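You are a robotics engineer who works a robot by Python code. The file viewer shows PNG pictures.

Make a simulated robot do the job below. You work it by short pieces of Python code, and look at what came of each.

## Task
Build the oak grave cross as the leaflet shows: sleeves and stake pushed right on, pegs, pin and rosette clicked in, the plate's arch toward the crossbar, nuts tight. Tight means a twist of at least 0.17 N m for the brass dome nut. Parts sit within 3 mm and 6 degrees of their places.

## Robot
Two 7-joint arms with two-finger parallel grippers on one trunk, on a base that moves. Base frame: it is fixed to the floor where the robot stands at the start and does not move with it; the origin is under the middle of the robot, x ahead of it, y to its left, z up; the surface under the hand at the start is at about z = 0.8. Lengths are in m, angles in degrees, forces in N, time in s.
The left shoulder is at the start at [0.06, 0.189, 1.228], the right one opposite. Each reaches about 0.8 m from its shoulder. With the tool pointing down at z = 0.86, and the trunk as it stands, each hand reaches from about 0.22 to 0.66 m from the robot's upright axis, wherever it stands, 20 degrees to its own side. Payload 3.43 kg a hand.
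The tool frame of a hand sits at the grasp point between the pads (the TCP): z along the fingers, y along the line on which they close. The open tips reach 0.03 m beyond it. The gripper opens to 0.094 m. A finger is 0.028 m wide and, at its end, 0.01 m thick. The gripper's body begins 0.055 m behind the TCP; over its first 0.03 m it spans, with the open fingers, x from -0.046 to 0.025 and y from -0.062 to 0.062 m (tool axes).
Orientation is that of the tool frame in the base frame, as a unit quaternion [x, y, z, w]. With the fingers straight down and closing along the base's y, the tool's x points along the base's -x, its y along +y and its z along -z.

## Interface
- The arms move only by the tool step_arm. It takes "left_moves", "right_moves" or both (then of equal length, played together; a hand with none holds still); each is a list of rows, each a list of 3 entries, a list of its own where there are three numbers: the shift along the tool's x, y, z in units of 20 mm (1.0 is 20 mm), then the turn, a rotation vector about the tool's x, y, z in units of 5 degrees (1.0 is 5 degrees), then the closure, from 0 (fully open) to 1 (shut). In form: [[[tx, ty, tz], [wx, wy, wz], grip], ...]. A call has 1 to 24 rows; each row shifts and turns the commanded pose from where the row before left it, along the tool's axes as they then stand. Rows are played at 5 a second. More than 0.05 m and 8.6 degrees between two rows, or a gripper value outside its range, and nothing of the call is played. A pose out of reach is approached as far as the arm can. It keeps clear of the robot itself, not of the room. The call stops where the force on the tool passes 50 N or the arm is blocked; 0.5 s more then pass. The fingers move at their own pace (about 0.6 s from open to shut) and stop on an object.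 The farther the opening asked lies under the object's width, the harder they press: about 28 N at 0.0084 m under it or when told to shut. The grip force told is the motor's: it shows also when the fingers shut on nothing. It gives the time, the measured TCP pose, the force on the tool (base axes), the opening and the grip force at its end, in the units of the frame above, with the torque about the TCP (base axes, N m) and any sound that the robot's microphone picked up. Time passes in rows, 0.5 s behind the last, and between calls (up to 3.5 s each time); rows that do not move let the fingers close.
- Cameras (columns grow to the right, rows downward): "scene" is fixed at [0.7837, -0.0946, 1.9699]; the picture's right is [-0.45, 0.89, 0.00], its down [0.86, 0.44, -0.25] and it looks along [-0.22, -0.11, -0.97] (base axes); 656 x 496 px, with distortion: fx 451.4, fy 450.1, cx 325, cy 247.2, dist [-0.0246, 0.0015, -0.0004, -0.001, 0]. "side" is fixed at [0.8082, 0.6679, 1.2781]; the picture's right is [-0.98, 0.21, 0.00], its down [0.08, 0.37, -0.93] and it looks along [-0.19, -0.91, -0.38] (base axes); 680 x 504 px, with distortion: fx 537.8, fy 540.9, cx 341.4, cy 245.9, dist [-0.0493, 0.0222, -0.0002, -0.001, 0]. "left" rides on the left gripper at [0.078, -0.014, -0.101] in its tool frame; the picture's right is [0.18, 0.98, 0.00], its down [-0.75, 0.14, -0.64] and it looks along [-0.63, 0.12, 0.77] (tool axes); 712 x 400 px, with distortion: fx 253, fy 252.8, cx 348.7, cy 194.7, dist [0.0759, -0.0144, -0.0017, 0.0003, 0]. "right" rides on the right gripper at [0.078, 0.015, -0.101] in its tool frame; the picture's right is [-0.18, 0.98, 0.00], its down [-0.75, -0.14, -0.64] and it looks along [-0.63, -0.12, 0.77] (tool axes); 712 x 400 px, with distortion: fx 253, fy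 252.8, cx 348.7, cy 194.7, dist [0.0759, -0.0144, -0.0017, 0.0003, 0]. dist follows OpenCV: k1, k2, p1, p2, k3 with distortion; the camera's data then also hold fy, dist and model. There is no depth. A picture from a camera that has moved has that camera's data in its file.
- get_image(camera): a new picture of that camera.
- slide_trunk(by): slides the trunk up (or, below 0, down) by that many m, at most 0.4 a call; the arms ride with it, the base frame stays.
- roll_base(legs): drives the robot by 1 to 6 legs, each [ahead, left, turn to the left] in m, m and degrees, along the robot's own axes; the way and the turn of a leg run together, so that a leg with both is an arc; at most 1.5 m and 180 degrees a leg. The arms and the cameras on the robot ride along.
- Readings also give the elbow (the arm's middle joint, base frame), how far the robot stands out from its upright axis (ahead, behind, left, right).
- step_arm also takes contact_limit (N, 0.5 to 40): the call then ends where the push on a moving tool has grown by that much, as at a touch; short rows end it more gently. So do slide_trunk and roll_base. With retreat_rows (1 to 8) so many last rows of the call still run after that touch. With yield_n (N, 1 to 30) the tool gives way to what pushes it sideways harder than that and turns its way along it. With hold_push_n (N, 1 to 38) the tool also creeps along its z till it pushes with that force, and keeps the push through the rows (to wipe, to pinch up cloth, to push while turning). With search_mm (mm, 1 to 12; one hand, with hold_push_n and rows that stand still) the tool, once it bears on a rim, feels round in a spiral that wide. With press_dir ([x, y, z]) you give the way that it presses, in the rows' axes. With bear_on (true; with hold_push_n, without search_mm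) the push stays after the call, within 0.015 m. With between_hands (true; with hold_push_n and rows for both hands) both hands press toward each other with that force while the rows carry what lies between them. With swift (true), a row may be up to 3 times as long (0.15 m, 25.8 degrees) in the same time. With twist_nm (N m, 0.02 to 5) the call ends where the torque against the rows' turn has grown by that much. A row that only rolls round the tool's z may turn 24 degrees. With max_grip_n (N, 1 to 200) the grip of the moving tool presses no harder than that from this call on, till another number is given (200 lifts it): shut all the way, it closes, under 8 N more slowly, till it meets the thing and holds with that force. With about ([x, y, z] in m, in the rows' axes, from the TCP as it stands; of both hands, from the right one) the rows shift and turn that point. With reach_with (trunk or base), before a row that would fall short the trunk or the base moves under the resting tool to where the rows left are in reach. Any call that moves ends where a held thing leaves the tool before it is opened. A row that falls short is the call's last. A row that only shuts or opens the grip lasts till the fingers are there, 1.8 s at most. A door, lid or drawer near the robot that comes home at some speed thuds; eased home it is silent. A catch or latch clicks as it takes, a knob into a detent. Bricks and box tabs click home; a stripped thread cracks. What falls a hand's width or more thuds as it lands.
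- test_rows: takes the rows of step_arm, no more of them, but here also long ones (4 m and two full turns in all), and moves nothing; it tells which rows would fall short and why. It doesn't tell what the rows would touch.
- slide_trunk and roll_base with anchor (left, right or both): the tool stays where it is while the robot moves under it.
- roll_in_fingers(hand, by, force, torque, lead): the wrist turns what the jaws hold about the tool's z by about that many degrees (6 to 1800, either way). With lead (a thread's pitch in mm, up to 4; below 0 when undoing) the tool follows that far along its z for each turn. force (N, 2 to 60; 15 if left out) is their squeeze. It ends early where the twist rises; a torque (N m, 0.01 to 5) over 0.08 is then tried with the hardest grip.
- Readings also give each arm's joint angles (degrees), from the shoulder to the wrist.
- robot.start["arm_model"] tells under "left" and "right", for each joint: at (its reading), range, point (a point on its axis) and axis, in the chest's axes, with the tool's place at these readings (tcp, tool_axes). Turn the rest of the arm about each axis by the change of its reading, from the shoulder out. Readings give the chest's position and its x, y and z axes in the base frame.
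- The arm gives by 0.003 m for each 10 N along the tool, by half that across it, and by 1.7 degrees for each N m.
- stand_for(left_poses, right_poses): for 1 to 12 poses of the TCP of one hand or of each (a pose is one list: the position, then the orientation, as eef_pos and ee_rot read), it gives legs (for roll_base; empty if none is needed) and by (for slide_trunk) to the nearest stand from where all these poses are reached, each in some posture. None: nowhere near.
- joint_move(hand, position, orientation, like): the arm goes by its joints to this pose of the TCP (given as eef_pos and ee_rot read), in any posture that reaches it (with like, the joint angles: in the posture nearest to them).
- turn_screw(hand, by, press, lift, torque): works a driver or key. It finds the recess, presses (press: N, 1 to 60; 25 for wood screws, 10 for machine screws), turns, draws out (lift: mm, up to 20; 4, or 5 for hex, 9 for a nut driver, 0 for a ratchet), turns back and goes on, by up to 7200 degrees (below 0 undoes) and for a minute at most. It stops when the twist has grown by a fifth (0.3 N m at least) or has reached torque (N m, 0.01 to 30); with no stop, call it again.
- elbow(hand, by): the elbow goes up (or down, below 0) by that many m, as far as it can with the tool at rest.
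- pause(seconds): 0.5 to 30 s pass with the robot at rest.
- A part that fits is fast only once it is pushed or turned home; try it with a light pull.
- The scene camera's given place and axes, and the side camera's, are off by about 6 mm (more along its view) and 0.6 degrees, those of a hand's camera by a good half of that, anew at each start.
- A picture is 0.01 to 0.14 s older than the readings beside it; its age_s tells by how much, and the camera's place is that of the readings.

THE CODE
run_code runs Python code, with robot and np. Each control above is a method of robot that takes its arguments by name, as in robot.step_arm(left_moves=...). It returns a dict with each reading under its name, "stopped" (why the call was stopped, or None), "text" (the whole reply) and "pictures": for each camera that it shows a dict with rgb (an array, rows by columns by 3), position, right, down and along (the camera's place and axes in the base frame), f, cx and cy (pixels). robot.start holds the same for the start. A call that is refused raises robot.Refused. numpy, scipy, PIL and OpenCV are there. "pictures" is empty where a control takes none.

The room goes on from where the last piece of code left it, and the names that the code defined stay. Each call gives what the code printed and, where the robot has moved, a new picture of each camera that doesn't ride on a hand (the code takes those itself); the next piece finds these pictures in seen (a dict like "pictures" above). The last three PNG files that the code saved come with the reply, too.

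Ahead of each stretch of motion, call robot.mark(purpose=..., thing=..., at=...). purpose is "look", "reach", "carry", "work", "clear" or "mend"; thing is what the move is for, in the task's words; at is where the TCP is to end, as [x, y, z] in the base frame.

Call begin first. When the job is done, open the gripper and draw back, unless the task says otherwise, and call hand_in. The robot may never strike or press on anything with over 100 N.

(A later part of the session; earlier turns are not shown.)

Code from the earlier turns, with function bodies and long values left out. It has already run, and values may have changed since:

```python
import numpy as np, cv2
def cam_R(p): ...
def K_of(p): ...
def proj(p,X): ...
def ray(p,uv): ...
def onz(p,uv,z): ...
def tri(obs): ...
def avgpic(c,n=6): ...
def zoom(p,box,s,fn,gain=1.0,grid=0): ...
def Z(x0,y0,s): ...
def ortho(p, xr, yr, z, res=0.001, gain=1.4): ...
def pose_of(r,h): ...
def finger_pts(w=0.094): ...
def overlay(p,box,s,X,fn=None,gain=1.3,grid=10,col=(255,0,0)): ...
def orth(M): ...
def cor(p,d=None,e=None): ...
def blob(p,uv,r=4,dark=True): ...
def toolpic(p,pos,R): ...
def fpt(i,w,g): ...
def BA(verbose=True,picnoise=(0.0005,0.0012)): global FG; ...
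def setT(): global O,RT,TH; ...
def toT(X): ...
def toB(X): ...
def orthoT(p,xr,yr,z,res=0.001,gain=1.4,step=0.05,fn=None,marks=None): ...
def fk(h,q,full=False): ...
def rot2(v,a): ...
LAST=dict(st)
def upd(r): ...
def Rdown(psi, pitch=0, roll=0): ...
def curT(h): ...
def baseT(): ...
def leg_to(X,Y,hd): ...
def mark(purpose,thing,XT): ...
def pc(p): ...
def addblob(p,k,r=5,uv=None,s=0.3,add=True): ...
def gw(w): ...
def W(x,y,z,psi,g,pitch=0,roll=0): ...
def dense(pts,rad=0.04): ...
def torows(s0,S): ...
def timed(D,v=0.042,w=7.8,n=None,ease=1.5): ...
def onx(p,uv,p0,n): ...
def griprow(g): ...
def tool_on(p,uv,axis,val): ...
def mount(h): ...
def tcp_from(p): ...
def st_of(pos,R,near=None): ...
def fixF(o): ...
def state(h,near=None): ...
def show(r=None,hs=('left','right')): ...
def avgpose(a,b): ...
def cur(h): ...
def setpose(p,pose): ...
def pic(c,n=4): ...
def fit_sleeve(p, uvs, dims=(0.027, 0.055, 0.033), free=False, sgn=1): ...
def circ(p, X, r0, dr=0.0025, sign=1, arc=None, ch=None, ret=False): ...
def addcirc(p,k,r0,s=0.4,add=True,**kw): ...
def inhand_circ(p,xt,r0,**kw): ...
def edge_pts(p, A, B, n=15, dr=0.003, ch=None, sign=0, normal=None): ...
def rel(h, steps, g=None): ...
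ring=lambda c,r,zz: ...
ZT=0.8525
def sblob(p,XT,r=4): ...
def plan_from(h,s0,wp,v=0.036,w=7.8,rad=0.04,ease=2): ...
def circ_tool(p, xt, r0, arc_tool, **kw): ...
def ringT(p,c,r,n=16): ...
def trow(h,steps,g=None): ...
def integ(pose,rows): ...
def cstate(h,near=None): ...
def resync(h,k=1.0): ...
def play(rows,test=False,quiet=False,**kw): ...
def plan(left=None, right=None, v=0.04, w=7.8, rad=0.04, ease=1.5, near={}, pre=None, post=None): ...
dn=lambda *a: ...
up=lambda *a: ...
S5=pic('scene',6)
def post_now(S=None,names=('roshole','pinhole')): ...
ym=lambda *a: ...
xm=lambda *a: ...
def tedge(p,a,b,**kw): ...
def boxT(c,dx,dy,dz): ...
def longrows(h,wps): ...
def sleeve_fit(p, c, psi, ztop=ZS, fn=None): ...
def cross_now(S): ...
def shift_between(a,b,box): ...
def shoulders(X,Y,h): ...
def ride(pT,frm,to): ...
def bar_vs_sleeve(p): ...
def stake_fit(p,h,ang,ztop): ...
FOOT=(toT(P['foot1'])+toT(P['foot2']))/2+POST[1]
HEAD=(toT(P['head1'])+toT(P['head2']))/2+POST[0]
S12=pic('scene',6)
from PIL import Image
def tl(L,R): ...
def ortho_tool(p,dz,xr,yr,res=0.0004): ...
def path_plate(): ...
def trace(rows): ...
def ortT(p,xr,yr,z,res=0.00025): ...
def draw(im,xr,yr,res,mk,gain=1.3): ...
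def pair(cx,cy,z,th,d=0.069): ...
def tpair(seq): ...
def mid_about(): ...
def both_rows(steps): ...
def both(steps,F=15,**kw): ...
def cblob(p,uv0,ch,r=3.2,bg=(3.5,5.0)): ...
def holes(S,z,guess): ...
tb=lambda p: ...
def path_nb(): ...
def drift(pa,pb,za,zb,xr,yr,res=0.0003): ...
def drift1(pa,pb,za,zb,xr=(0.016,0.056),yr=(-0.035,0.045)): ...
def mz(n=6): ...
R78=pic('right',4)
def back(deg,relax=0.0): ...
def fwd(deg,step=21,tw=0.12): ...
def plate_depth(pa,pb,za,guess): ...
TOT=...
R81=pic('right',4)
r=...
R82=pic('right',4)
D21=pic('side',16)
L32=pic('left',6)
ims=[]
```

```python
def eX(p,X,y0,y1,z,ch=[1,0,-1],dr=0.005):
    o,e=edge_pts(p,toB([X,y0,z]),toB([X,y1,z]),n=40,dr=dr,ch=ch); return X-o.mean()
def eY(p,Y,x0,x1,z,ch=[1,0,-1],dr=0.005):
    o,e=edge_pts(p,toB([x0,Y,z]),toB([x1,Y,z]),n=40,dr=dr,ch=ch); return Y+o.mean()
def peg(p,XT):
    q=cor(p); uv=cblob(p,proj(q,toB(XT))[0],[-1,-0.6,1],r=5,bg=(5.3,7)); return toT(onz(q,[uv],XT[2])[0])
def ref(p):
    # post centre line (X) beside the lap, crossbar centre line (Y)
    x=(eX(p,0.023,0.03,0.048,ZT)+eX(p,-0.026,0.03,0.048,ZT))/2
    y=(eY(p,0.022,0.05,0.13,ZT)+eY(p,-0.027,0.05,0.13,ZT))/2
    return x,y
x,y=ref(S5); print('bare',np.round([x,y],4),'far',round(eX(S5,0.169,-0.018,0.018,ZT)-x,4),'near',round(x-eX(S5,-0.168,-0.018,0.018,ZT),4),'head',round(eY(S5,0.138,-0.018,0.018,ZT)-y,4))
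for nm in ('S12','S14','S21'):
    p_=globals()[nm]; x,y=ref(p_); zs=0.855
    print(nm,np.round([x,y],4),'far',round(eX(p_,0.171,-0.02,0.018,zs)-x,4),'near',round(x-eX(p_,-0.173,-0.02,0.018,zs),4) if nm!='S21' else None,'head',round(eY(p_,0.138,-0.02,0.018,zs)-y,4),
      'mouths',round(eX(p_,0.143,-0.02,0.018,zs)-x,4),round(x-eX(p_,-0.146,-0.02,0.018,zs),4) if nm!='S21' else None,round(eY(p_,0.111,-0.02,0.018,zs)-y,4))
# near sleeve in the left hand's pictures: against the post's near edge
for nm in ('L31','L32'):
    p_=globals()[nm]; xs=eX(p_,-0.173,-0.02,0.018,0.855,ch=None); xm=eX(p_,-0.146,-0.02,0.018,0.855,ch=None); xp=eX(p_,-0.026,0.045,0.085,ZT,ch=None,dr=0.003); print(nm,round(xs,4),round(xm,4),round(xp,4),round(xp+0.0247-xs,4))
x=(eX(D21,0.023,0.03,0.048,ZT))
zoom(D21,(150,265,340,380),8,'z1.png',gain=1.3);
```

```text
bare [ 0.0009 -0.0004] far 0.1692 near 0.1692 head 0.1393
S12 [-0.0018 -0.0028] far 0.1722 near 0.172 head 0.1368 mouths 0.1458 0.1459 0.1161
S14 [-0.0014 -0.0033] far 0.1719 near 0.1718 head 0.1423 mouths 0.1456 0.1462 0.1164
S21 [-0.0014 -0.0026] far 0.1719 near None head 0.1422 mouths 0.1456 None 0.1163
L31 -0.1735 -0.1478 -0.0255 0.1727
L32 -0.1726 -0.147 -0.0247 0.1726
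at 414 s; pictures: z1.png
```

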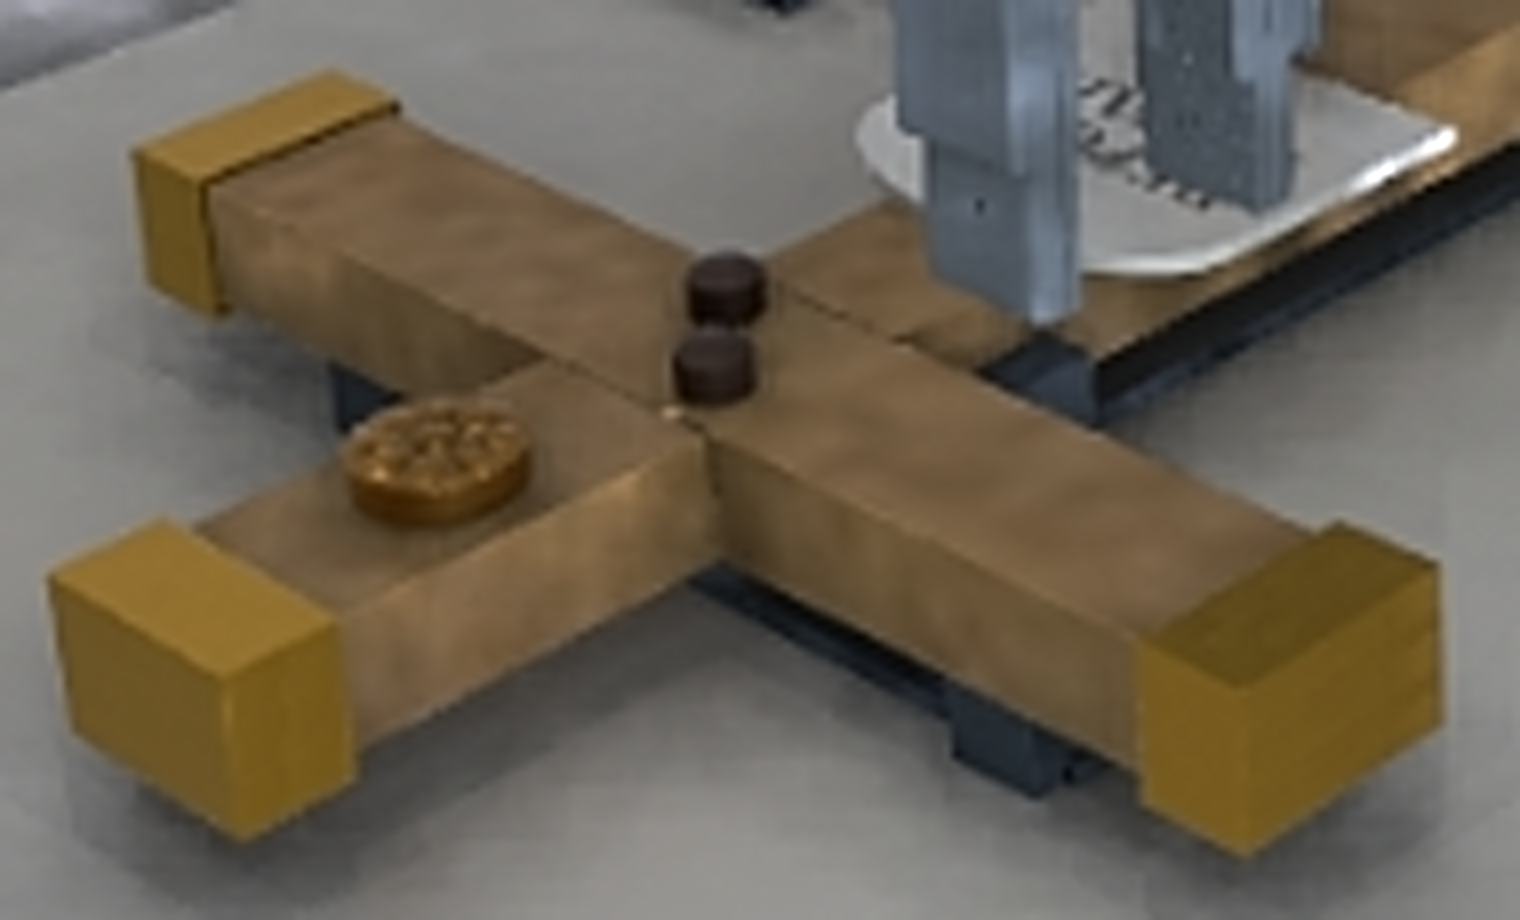

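```python
mark('clear','brass dome nut',[0.0,-0.27,1.02])
r=play({'right_moves':trow('right',[(0,0,0,-1.0)],1)['right_moves']+[griprow(gw(0.05))]},quiet=True)
resync('right'); resync('left')
rows=plan(right=[W(-0.001,-0.16,0.94,16,gw(0.05)),W(0.0,-0.27,1.02,16,0)],left=[W(-0.17,0.12,1.02,0,0)],rad=0.03,v=0.03,pre={'right':up(5,10)})
t=play(rows,test=True)
if 'every row' in t['text']:
    r=play(rows)
    S22=pic('scene',16); D22=pic('side',16); R83=pic('right',6)
    p_=S22; x,y=ref(p_); zs=0.855
    print(np.round([x,y],4),'far',round(eX(p_,0.171,-0.02,0.018,zs)-x,4),'near',round(x-eX(p_,-0.173,-0.02,0.018,zs),4),'head',round(eY(p_,0.138,-0.02,0.018,zs)-y,4))
    zoom(D22,(140,100,460,380),5,'z1.png',gain=1.3)
    Image.fromarray(draw(ortT(S22,(-0.22,0.22),(-0.70,0.18),0.855,0.0006),(-0.22,0.22),(-0.70,0.18),0.0006,[])).save('l.png')
    Image.fromarray(np.clip(R83['rgb'],0,255).astype(np.uint8)).resize((1424,800),Image.LANCZOS).save('c.png')
```

```text
10 rows: every row is in reach
left meas-cmd [ 0.4 -0.6 -0.4]
right meas-cmd [ 0.8 -0.7  0.3]
t 417.6 stopped: None
left [-169.6  119.4 1019.6   -0.2    0.1    0.2] F [-0.9 -0.   0.6] M [ 0.   -0.04  0.01] w 0.094 gf 0.0 q [18.8, 23.4, 22.5, 110.8, 0.1, 23.5, -47.3]
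right [   0.8 -270.7 1020.3   16.2   -0.1   -0.4] F [ 0.3  0.  -0.4] M [-0.01 -0.   -0.01] w 0.0942 gf 0.1 q [-12.0, 16.1, 27.3, 119.0, 1.1, 17.3, 23.0]
base [-0.365 -0.32  28.324] chest z 1.2286
[-0.0013 -0.0026] far 0.1719 near 0.172 head 0.1421
at 418 s; pictures: scene, side, z1.png, l.png, c.png
```

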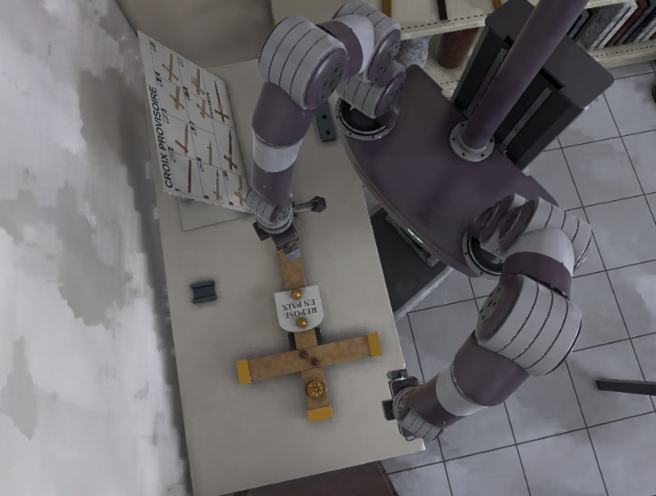

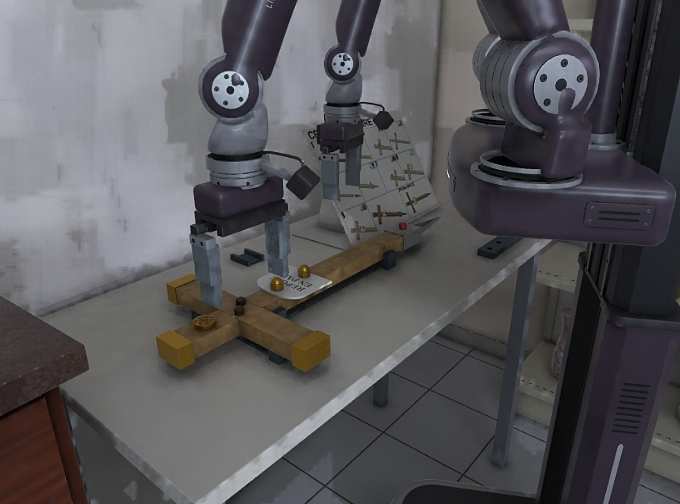

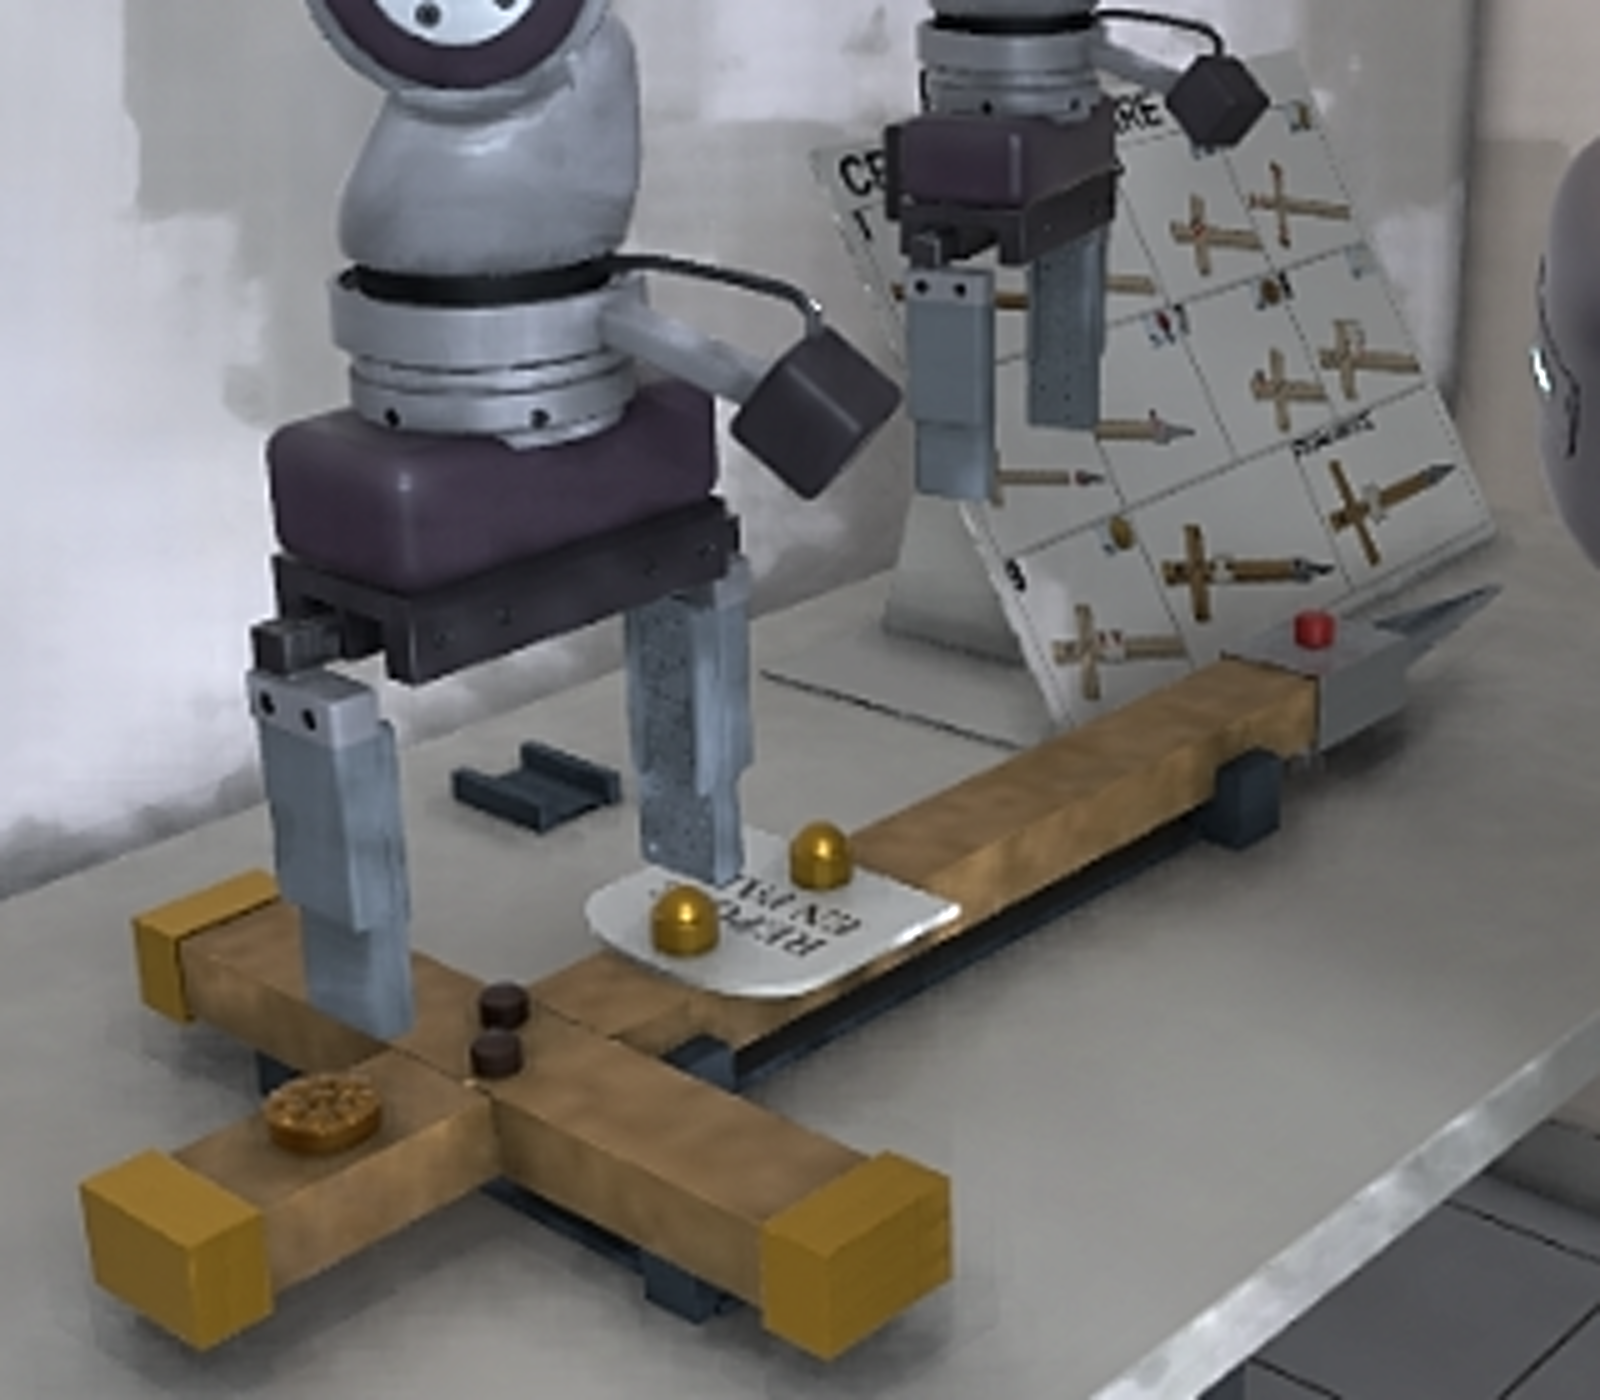

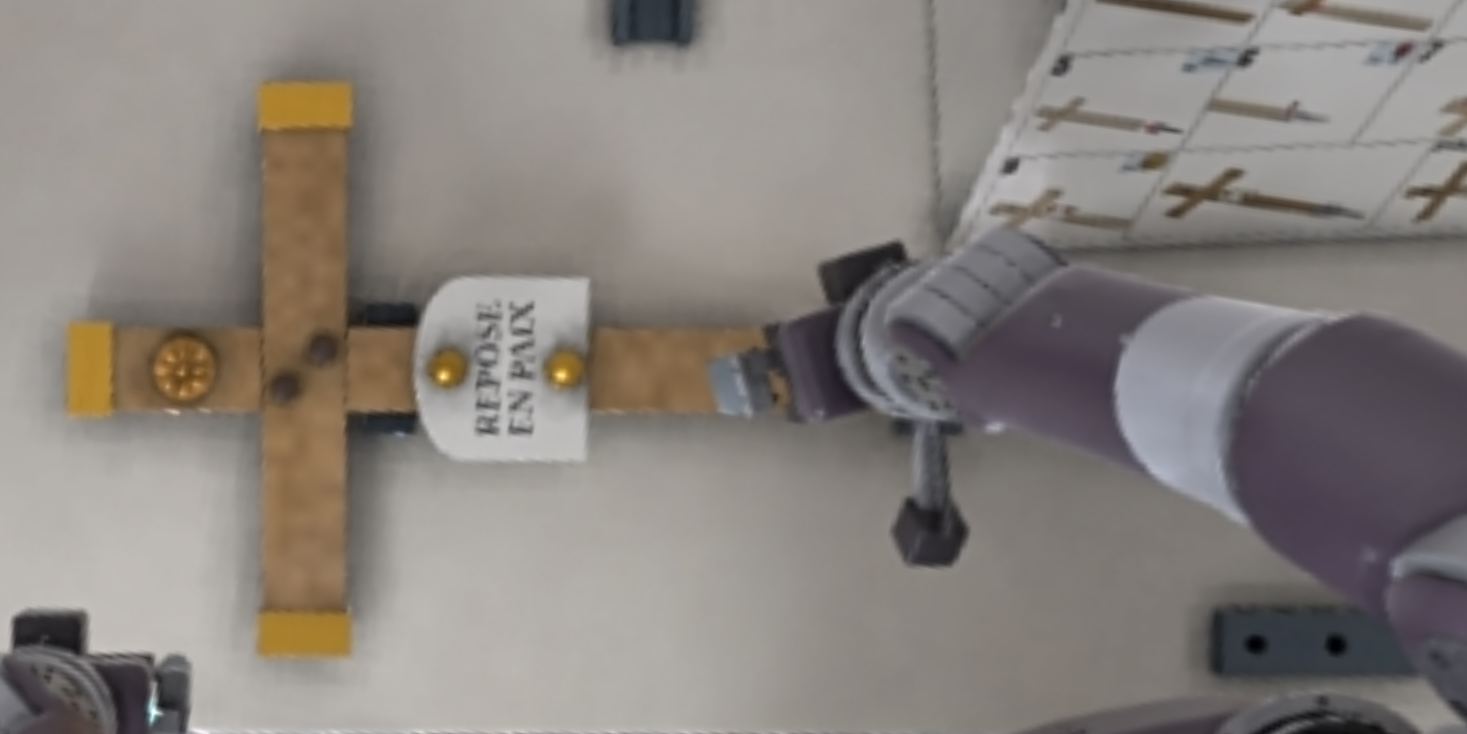

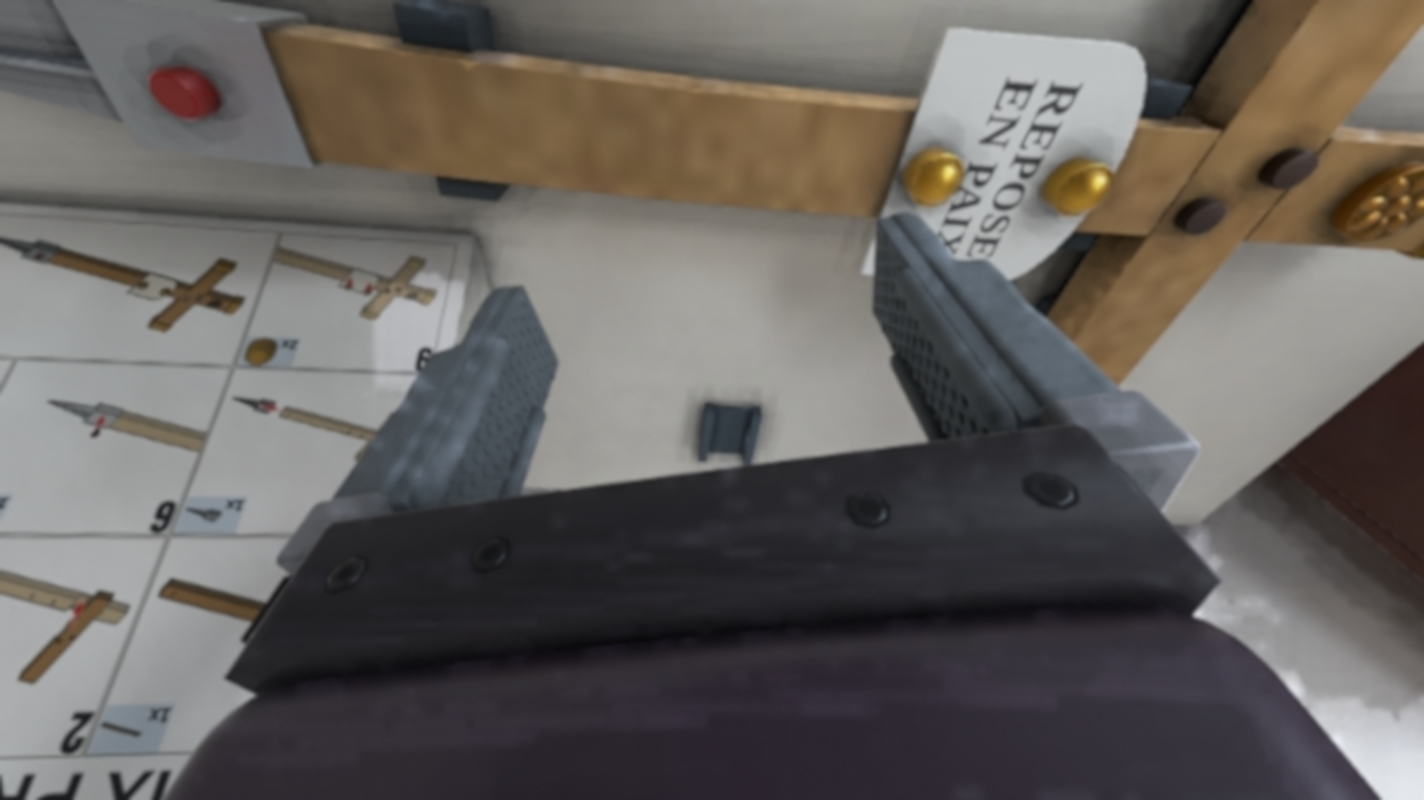

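```python
X=[toB([-0.0016+0.012*np.cos(t),Y+0.012*np.sin(t),z]) for Y in (-0.0866,-0.1566) for t in np.linspace(0,6.28,12,endpoint=False) for z in (0.8565,)]+[toB([-0.0016,Y,0.8765]) for Y in (-0.0866,-0.1566)]
overlay(cor(D22),(252,255,338,305),16,X,'z1.png',1.3,10,(0,255,0))
print('leaflet',shift_between(S12,S22,(142,40,185,190)))
```

```text
leaflet (array([0.01, 0.02], dtype=float32), 0.95)
at 418 s; pictures: z1.png
```

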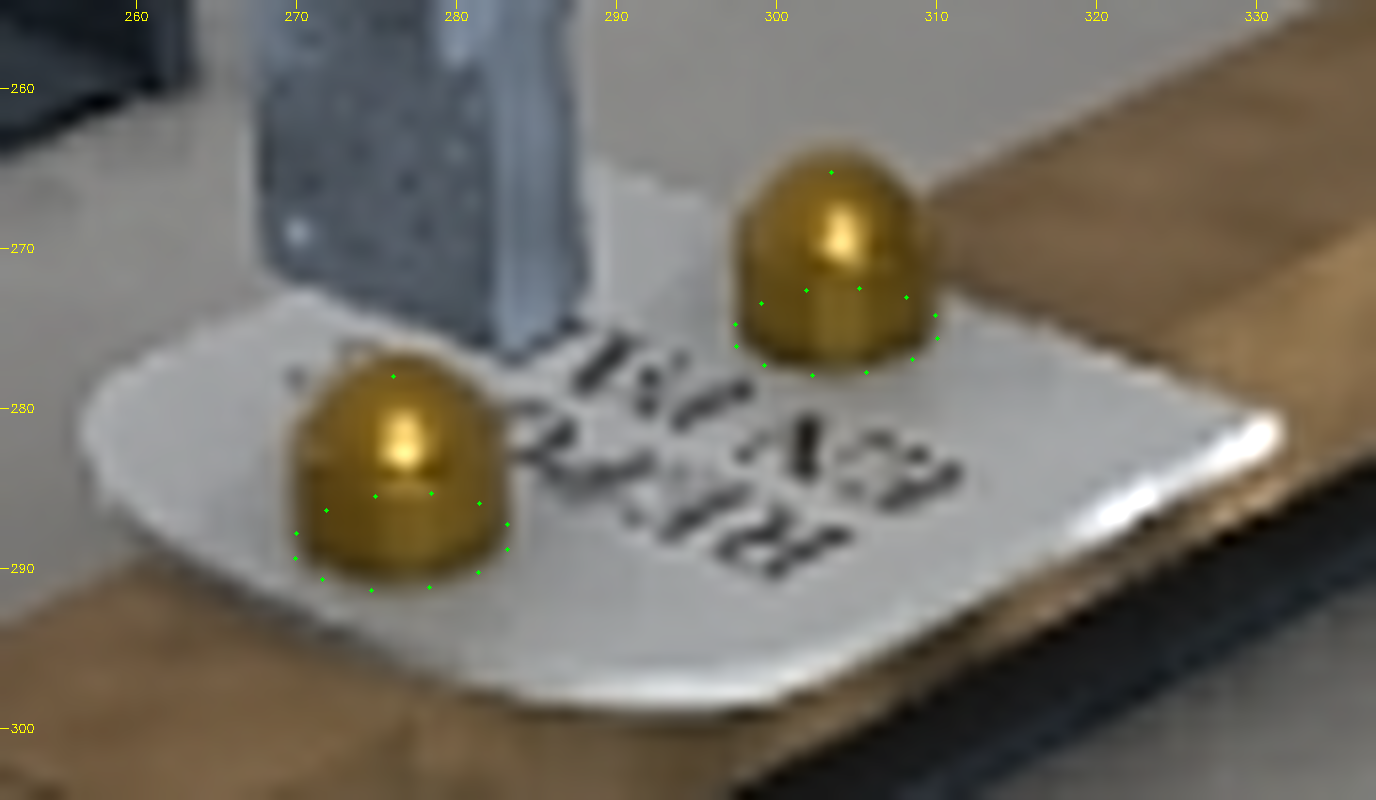

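Request:
hand_in()

```text
Handed in.
```

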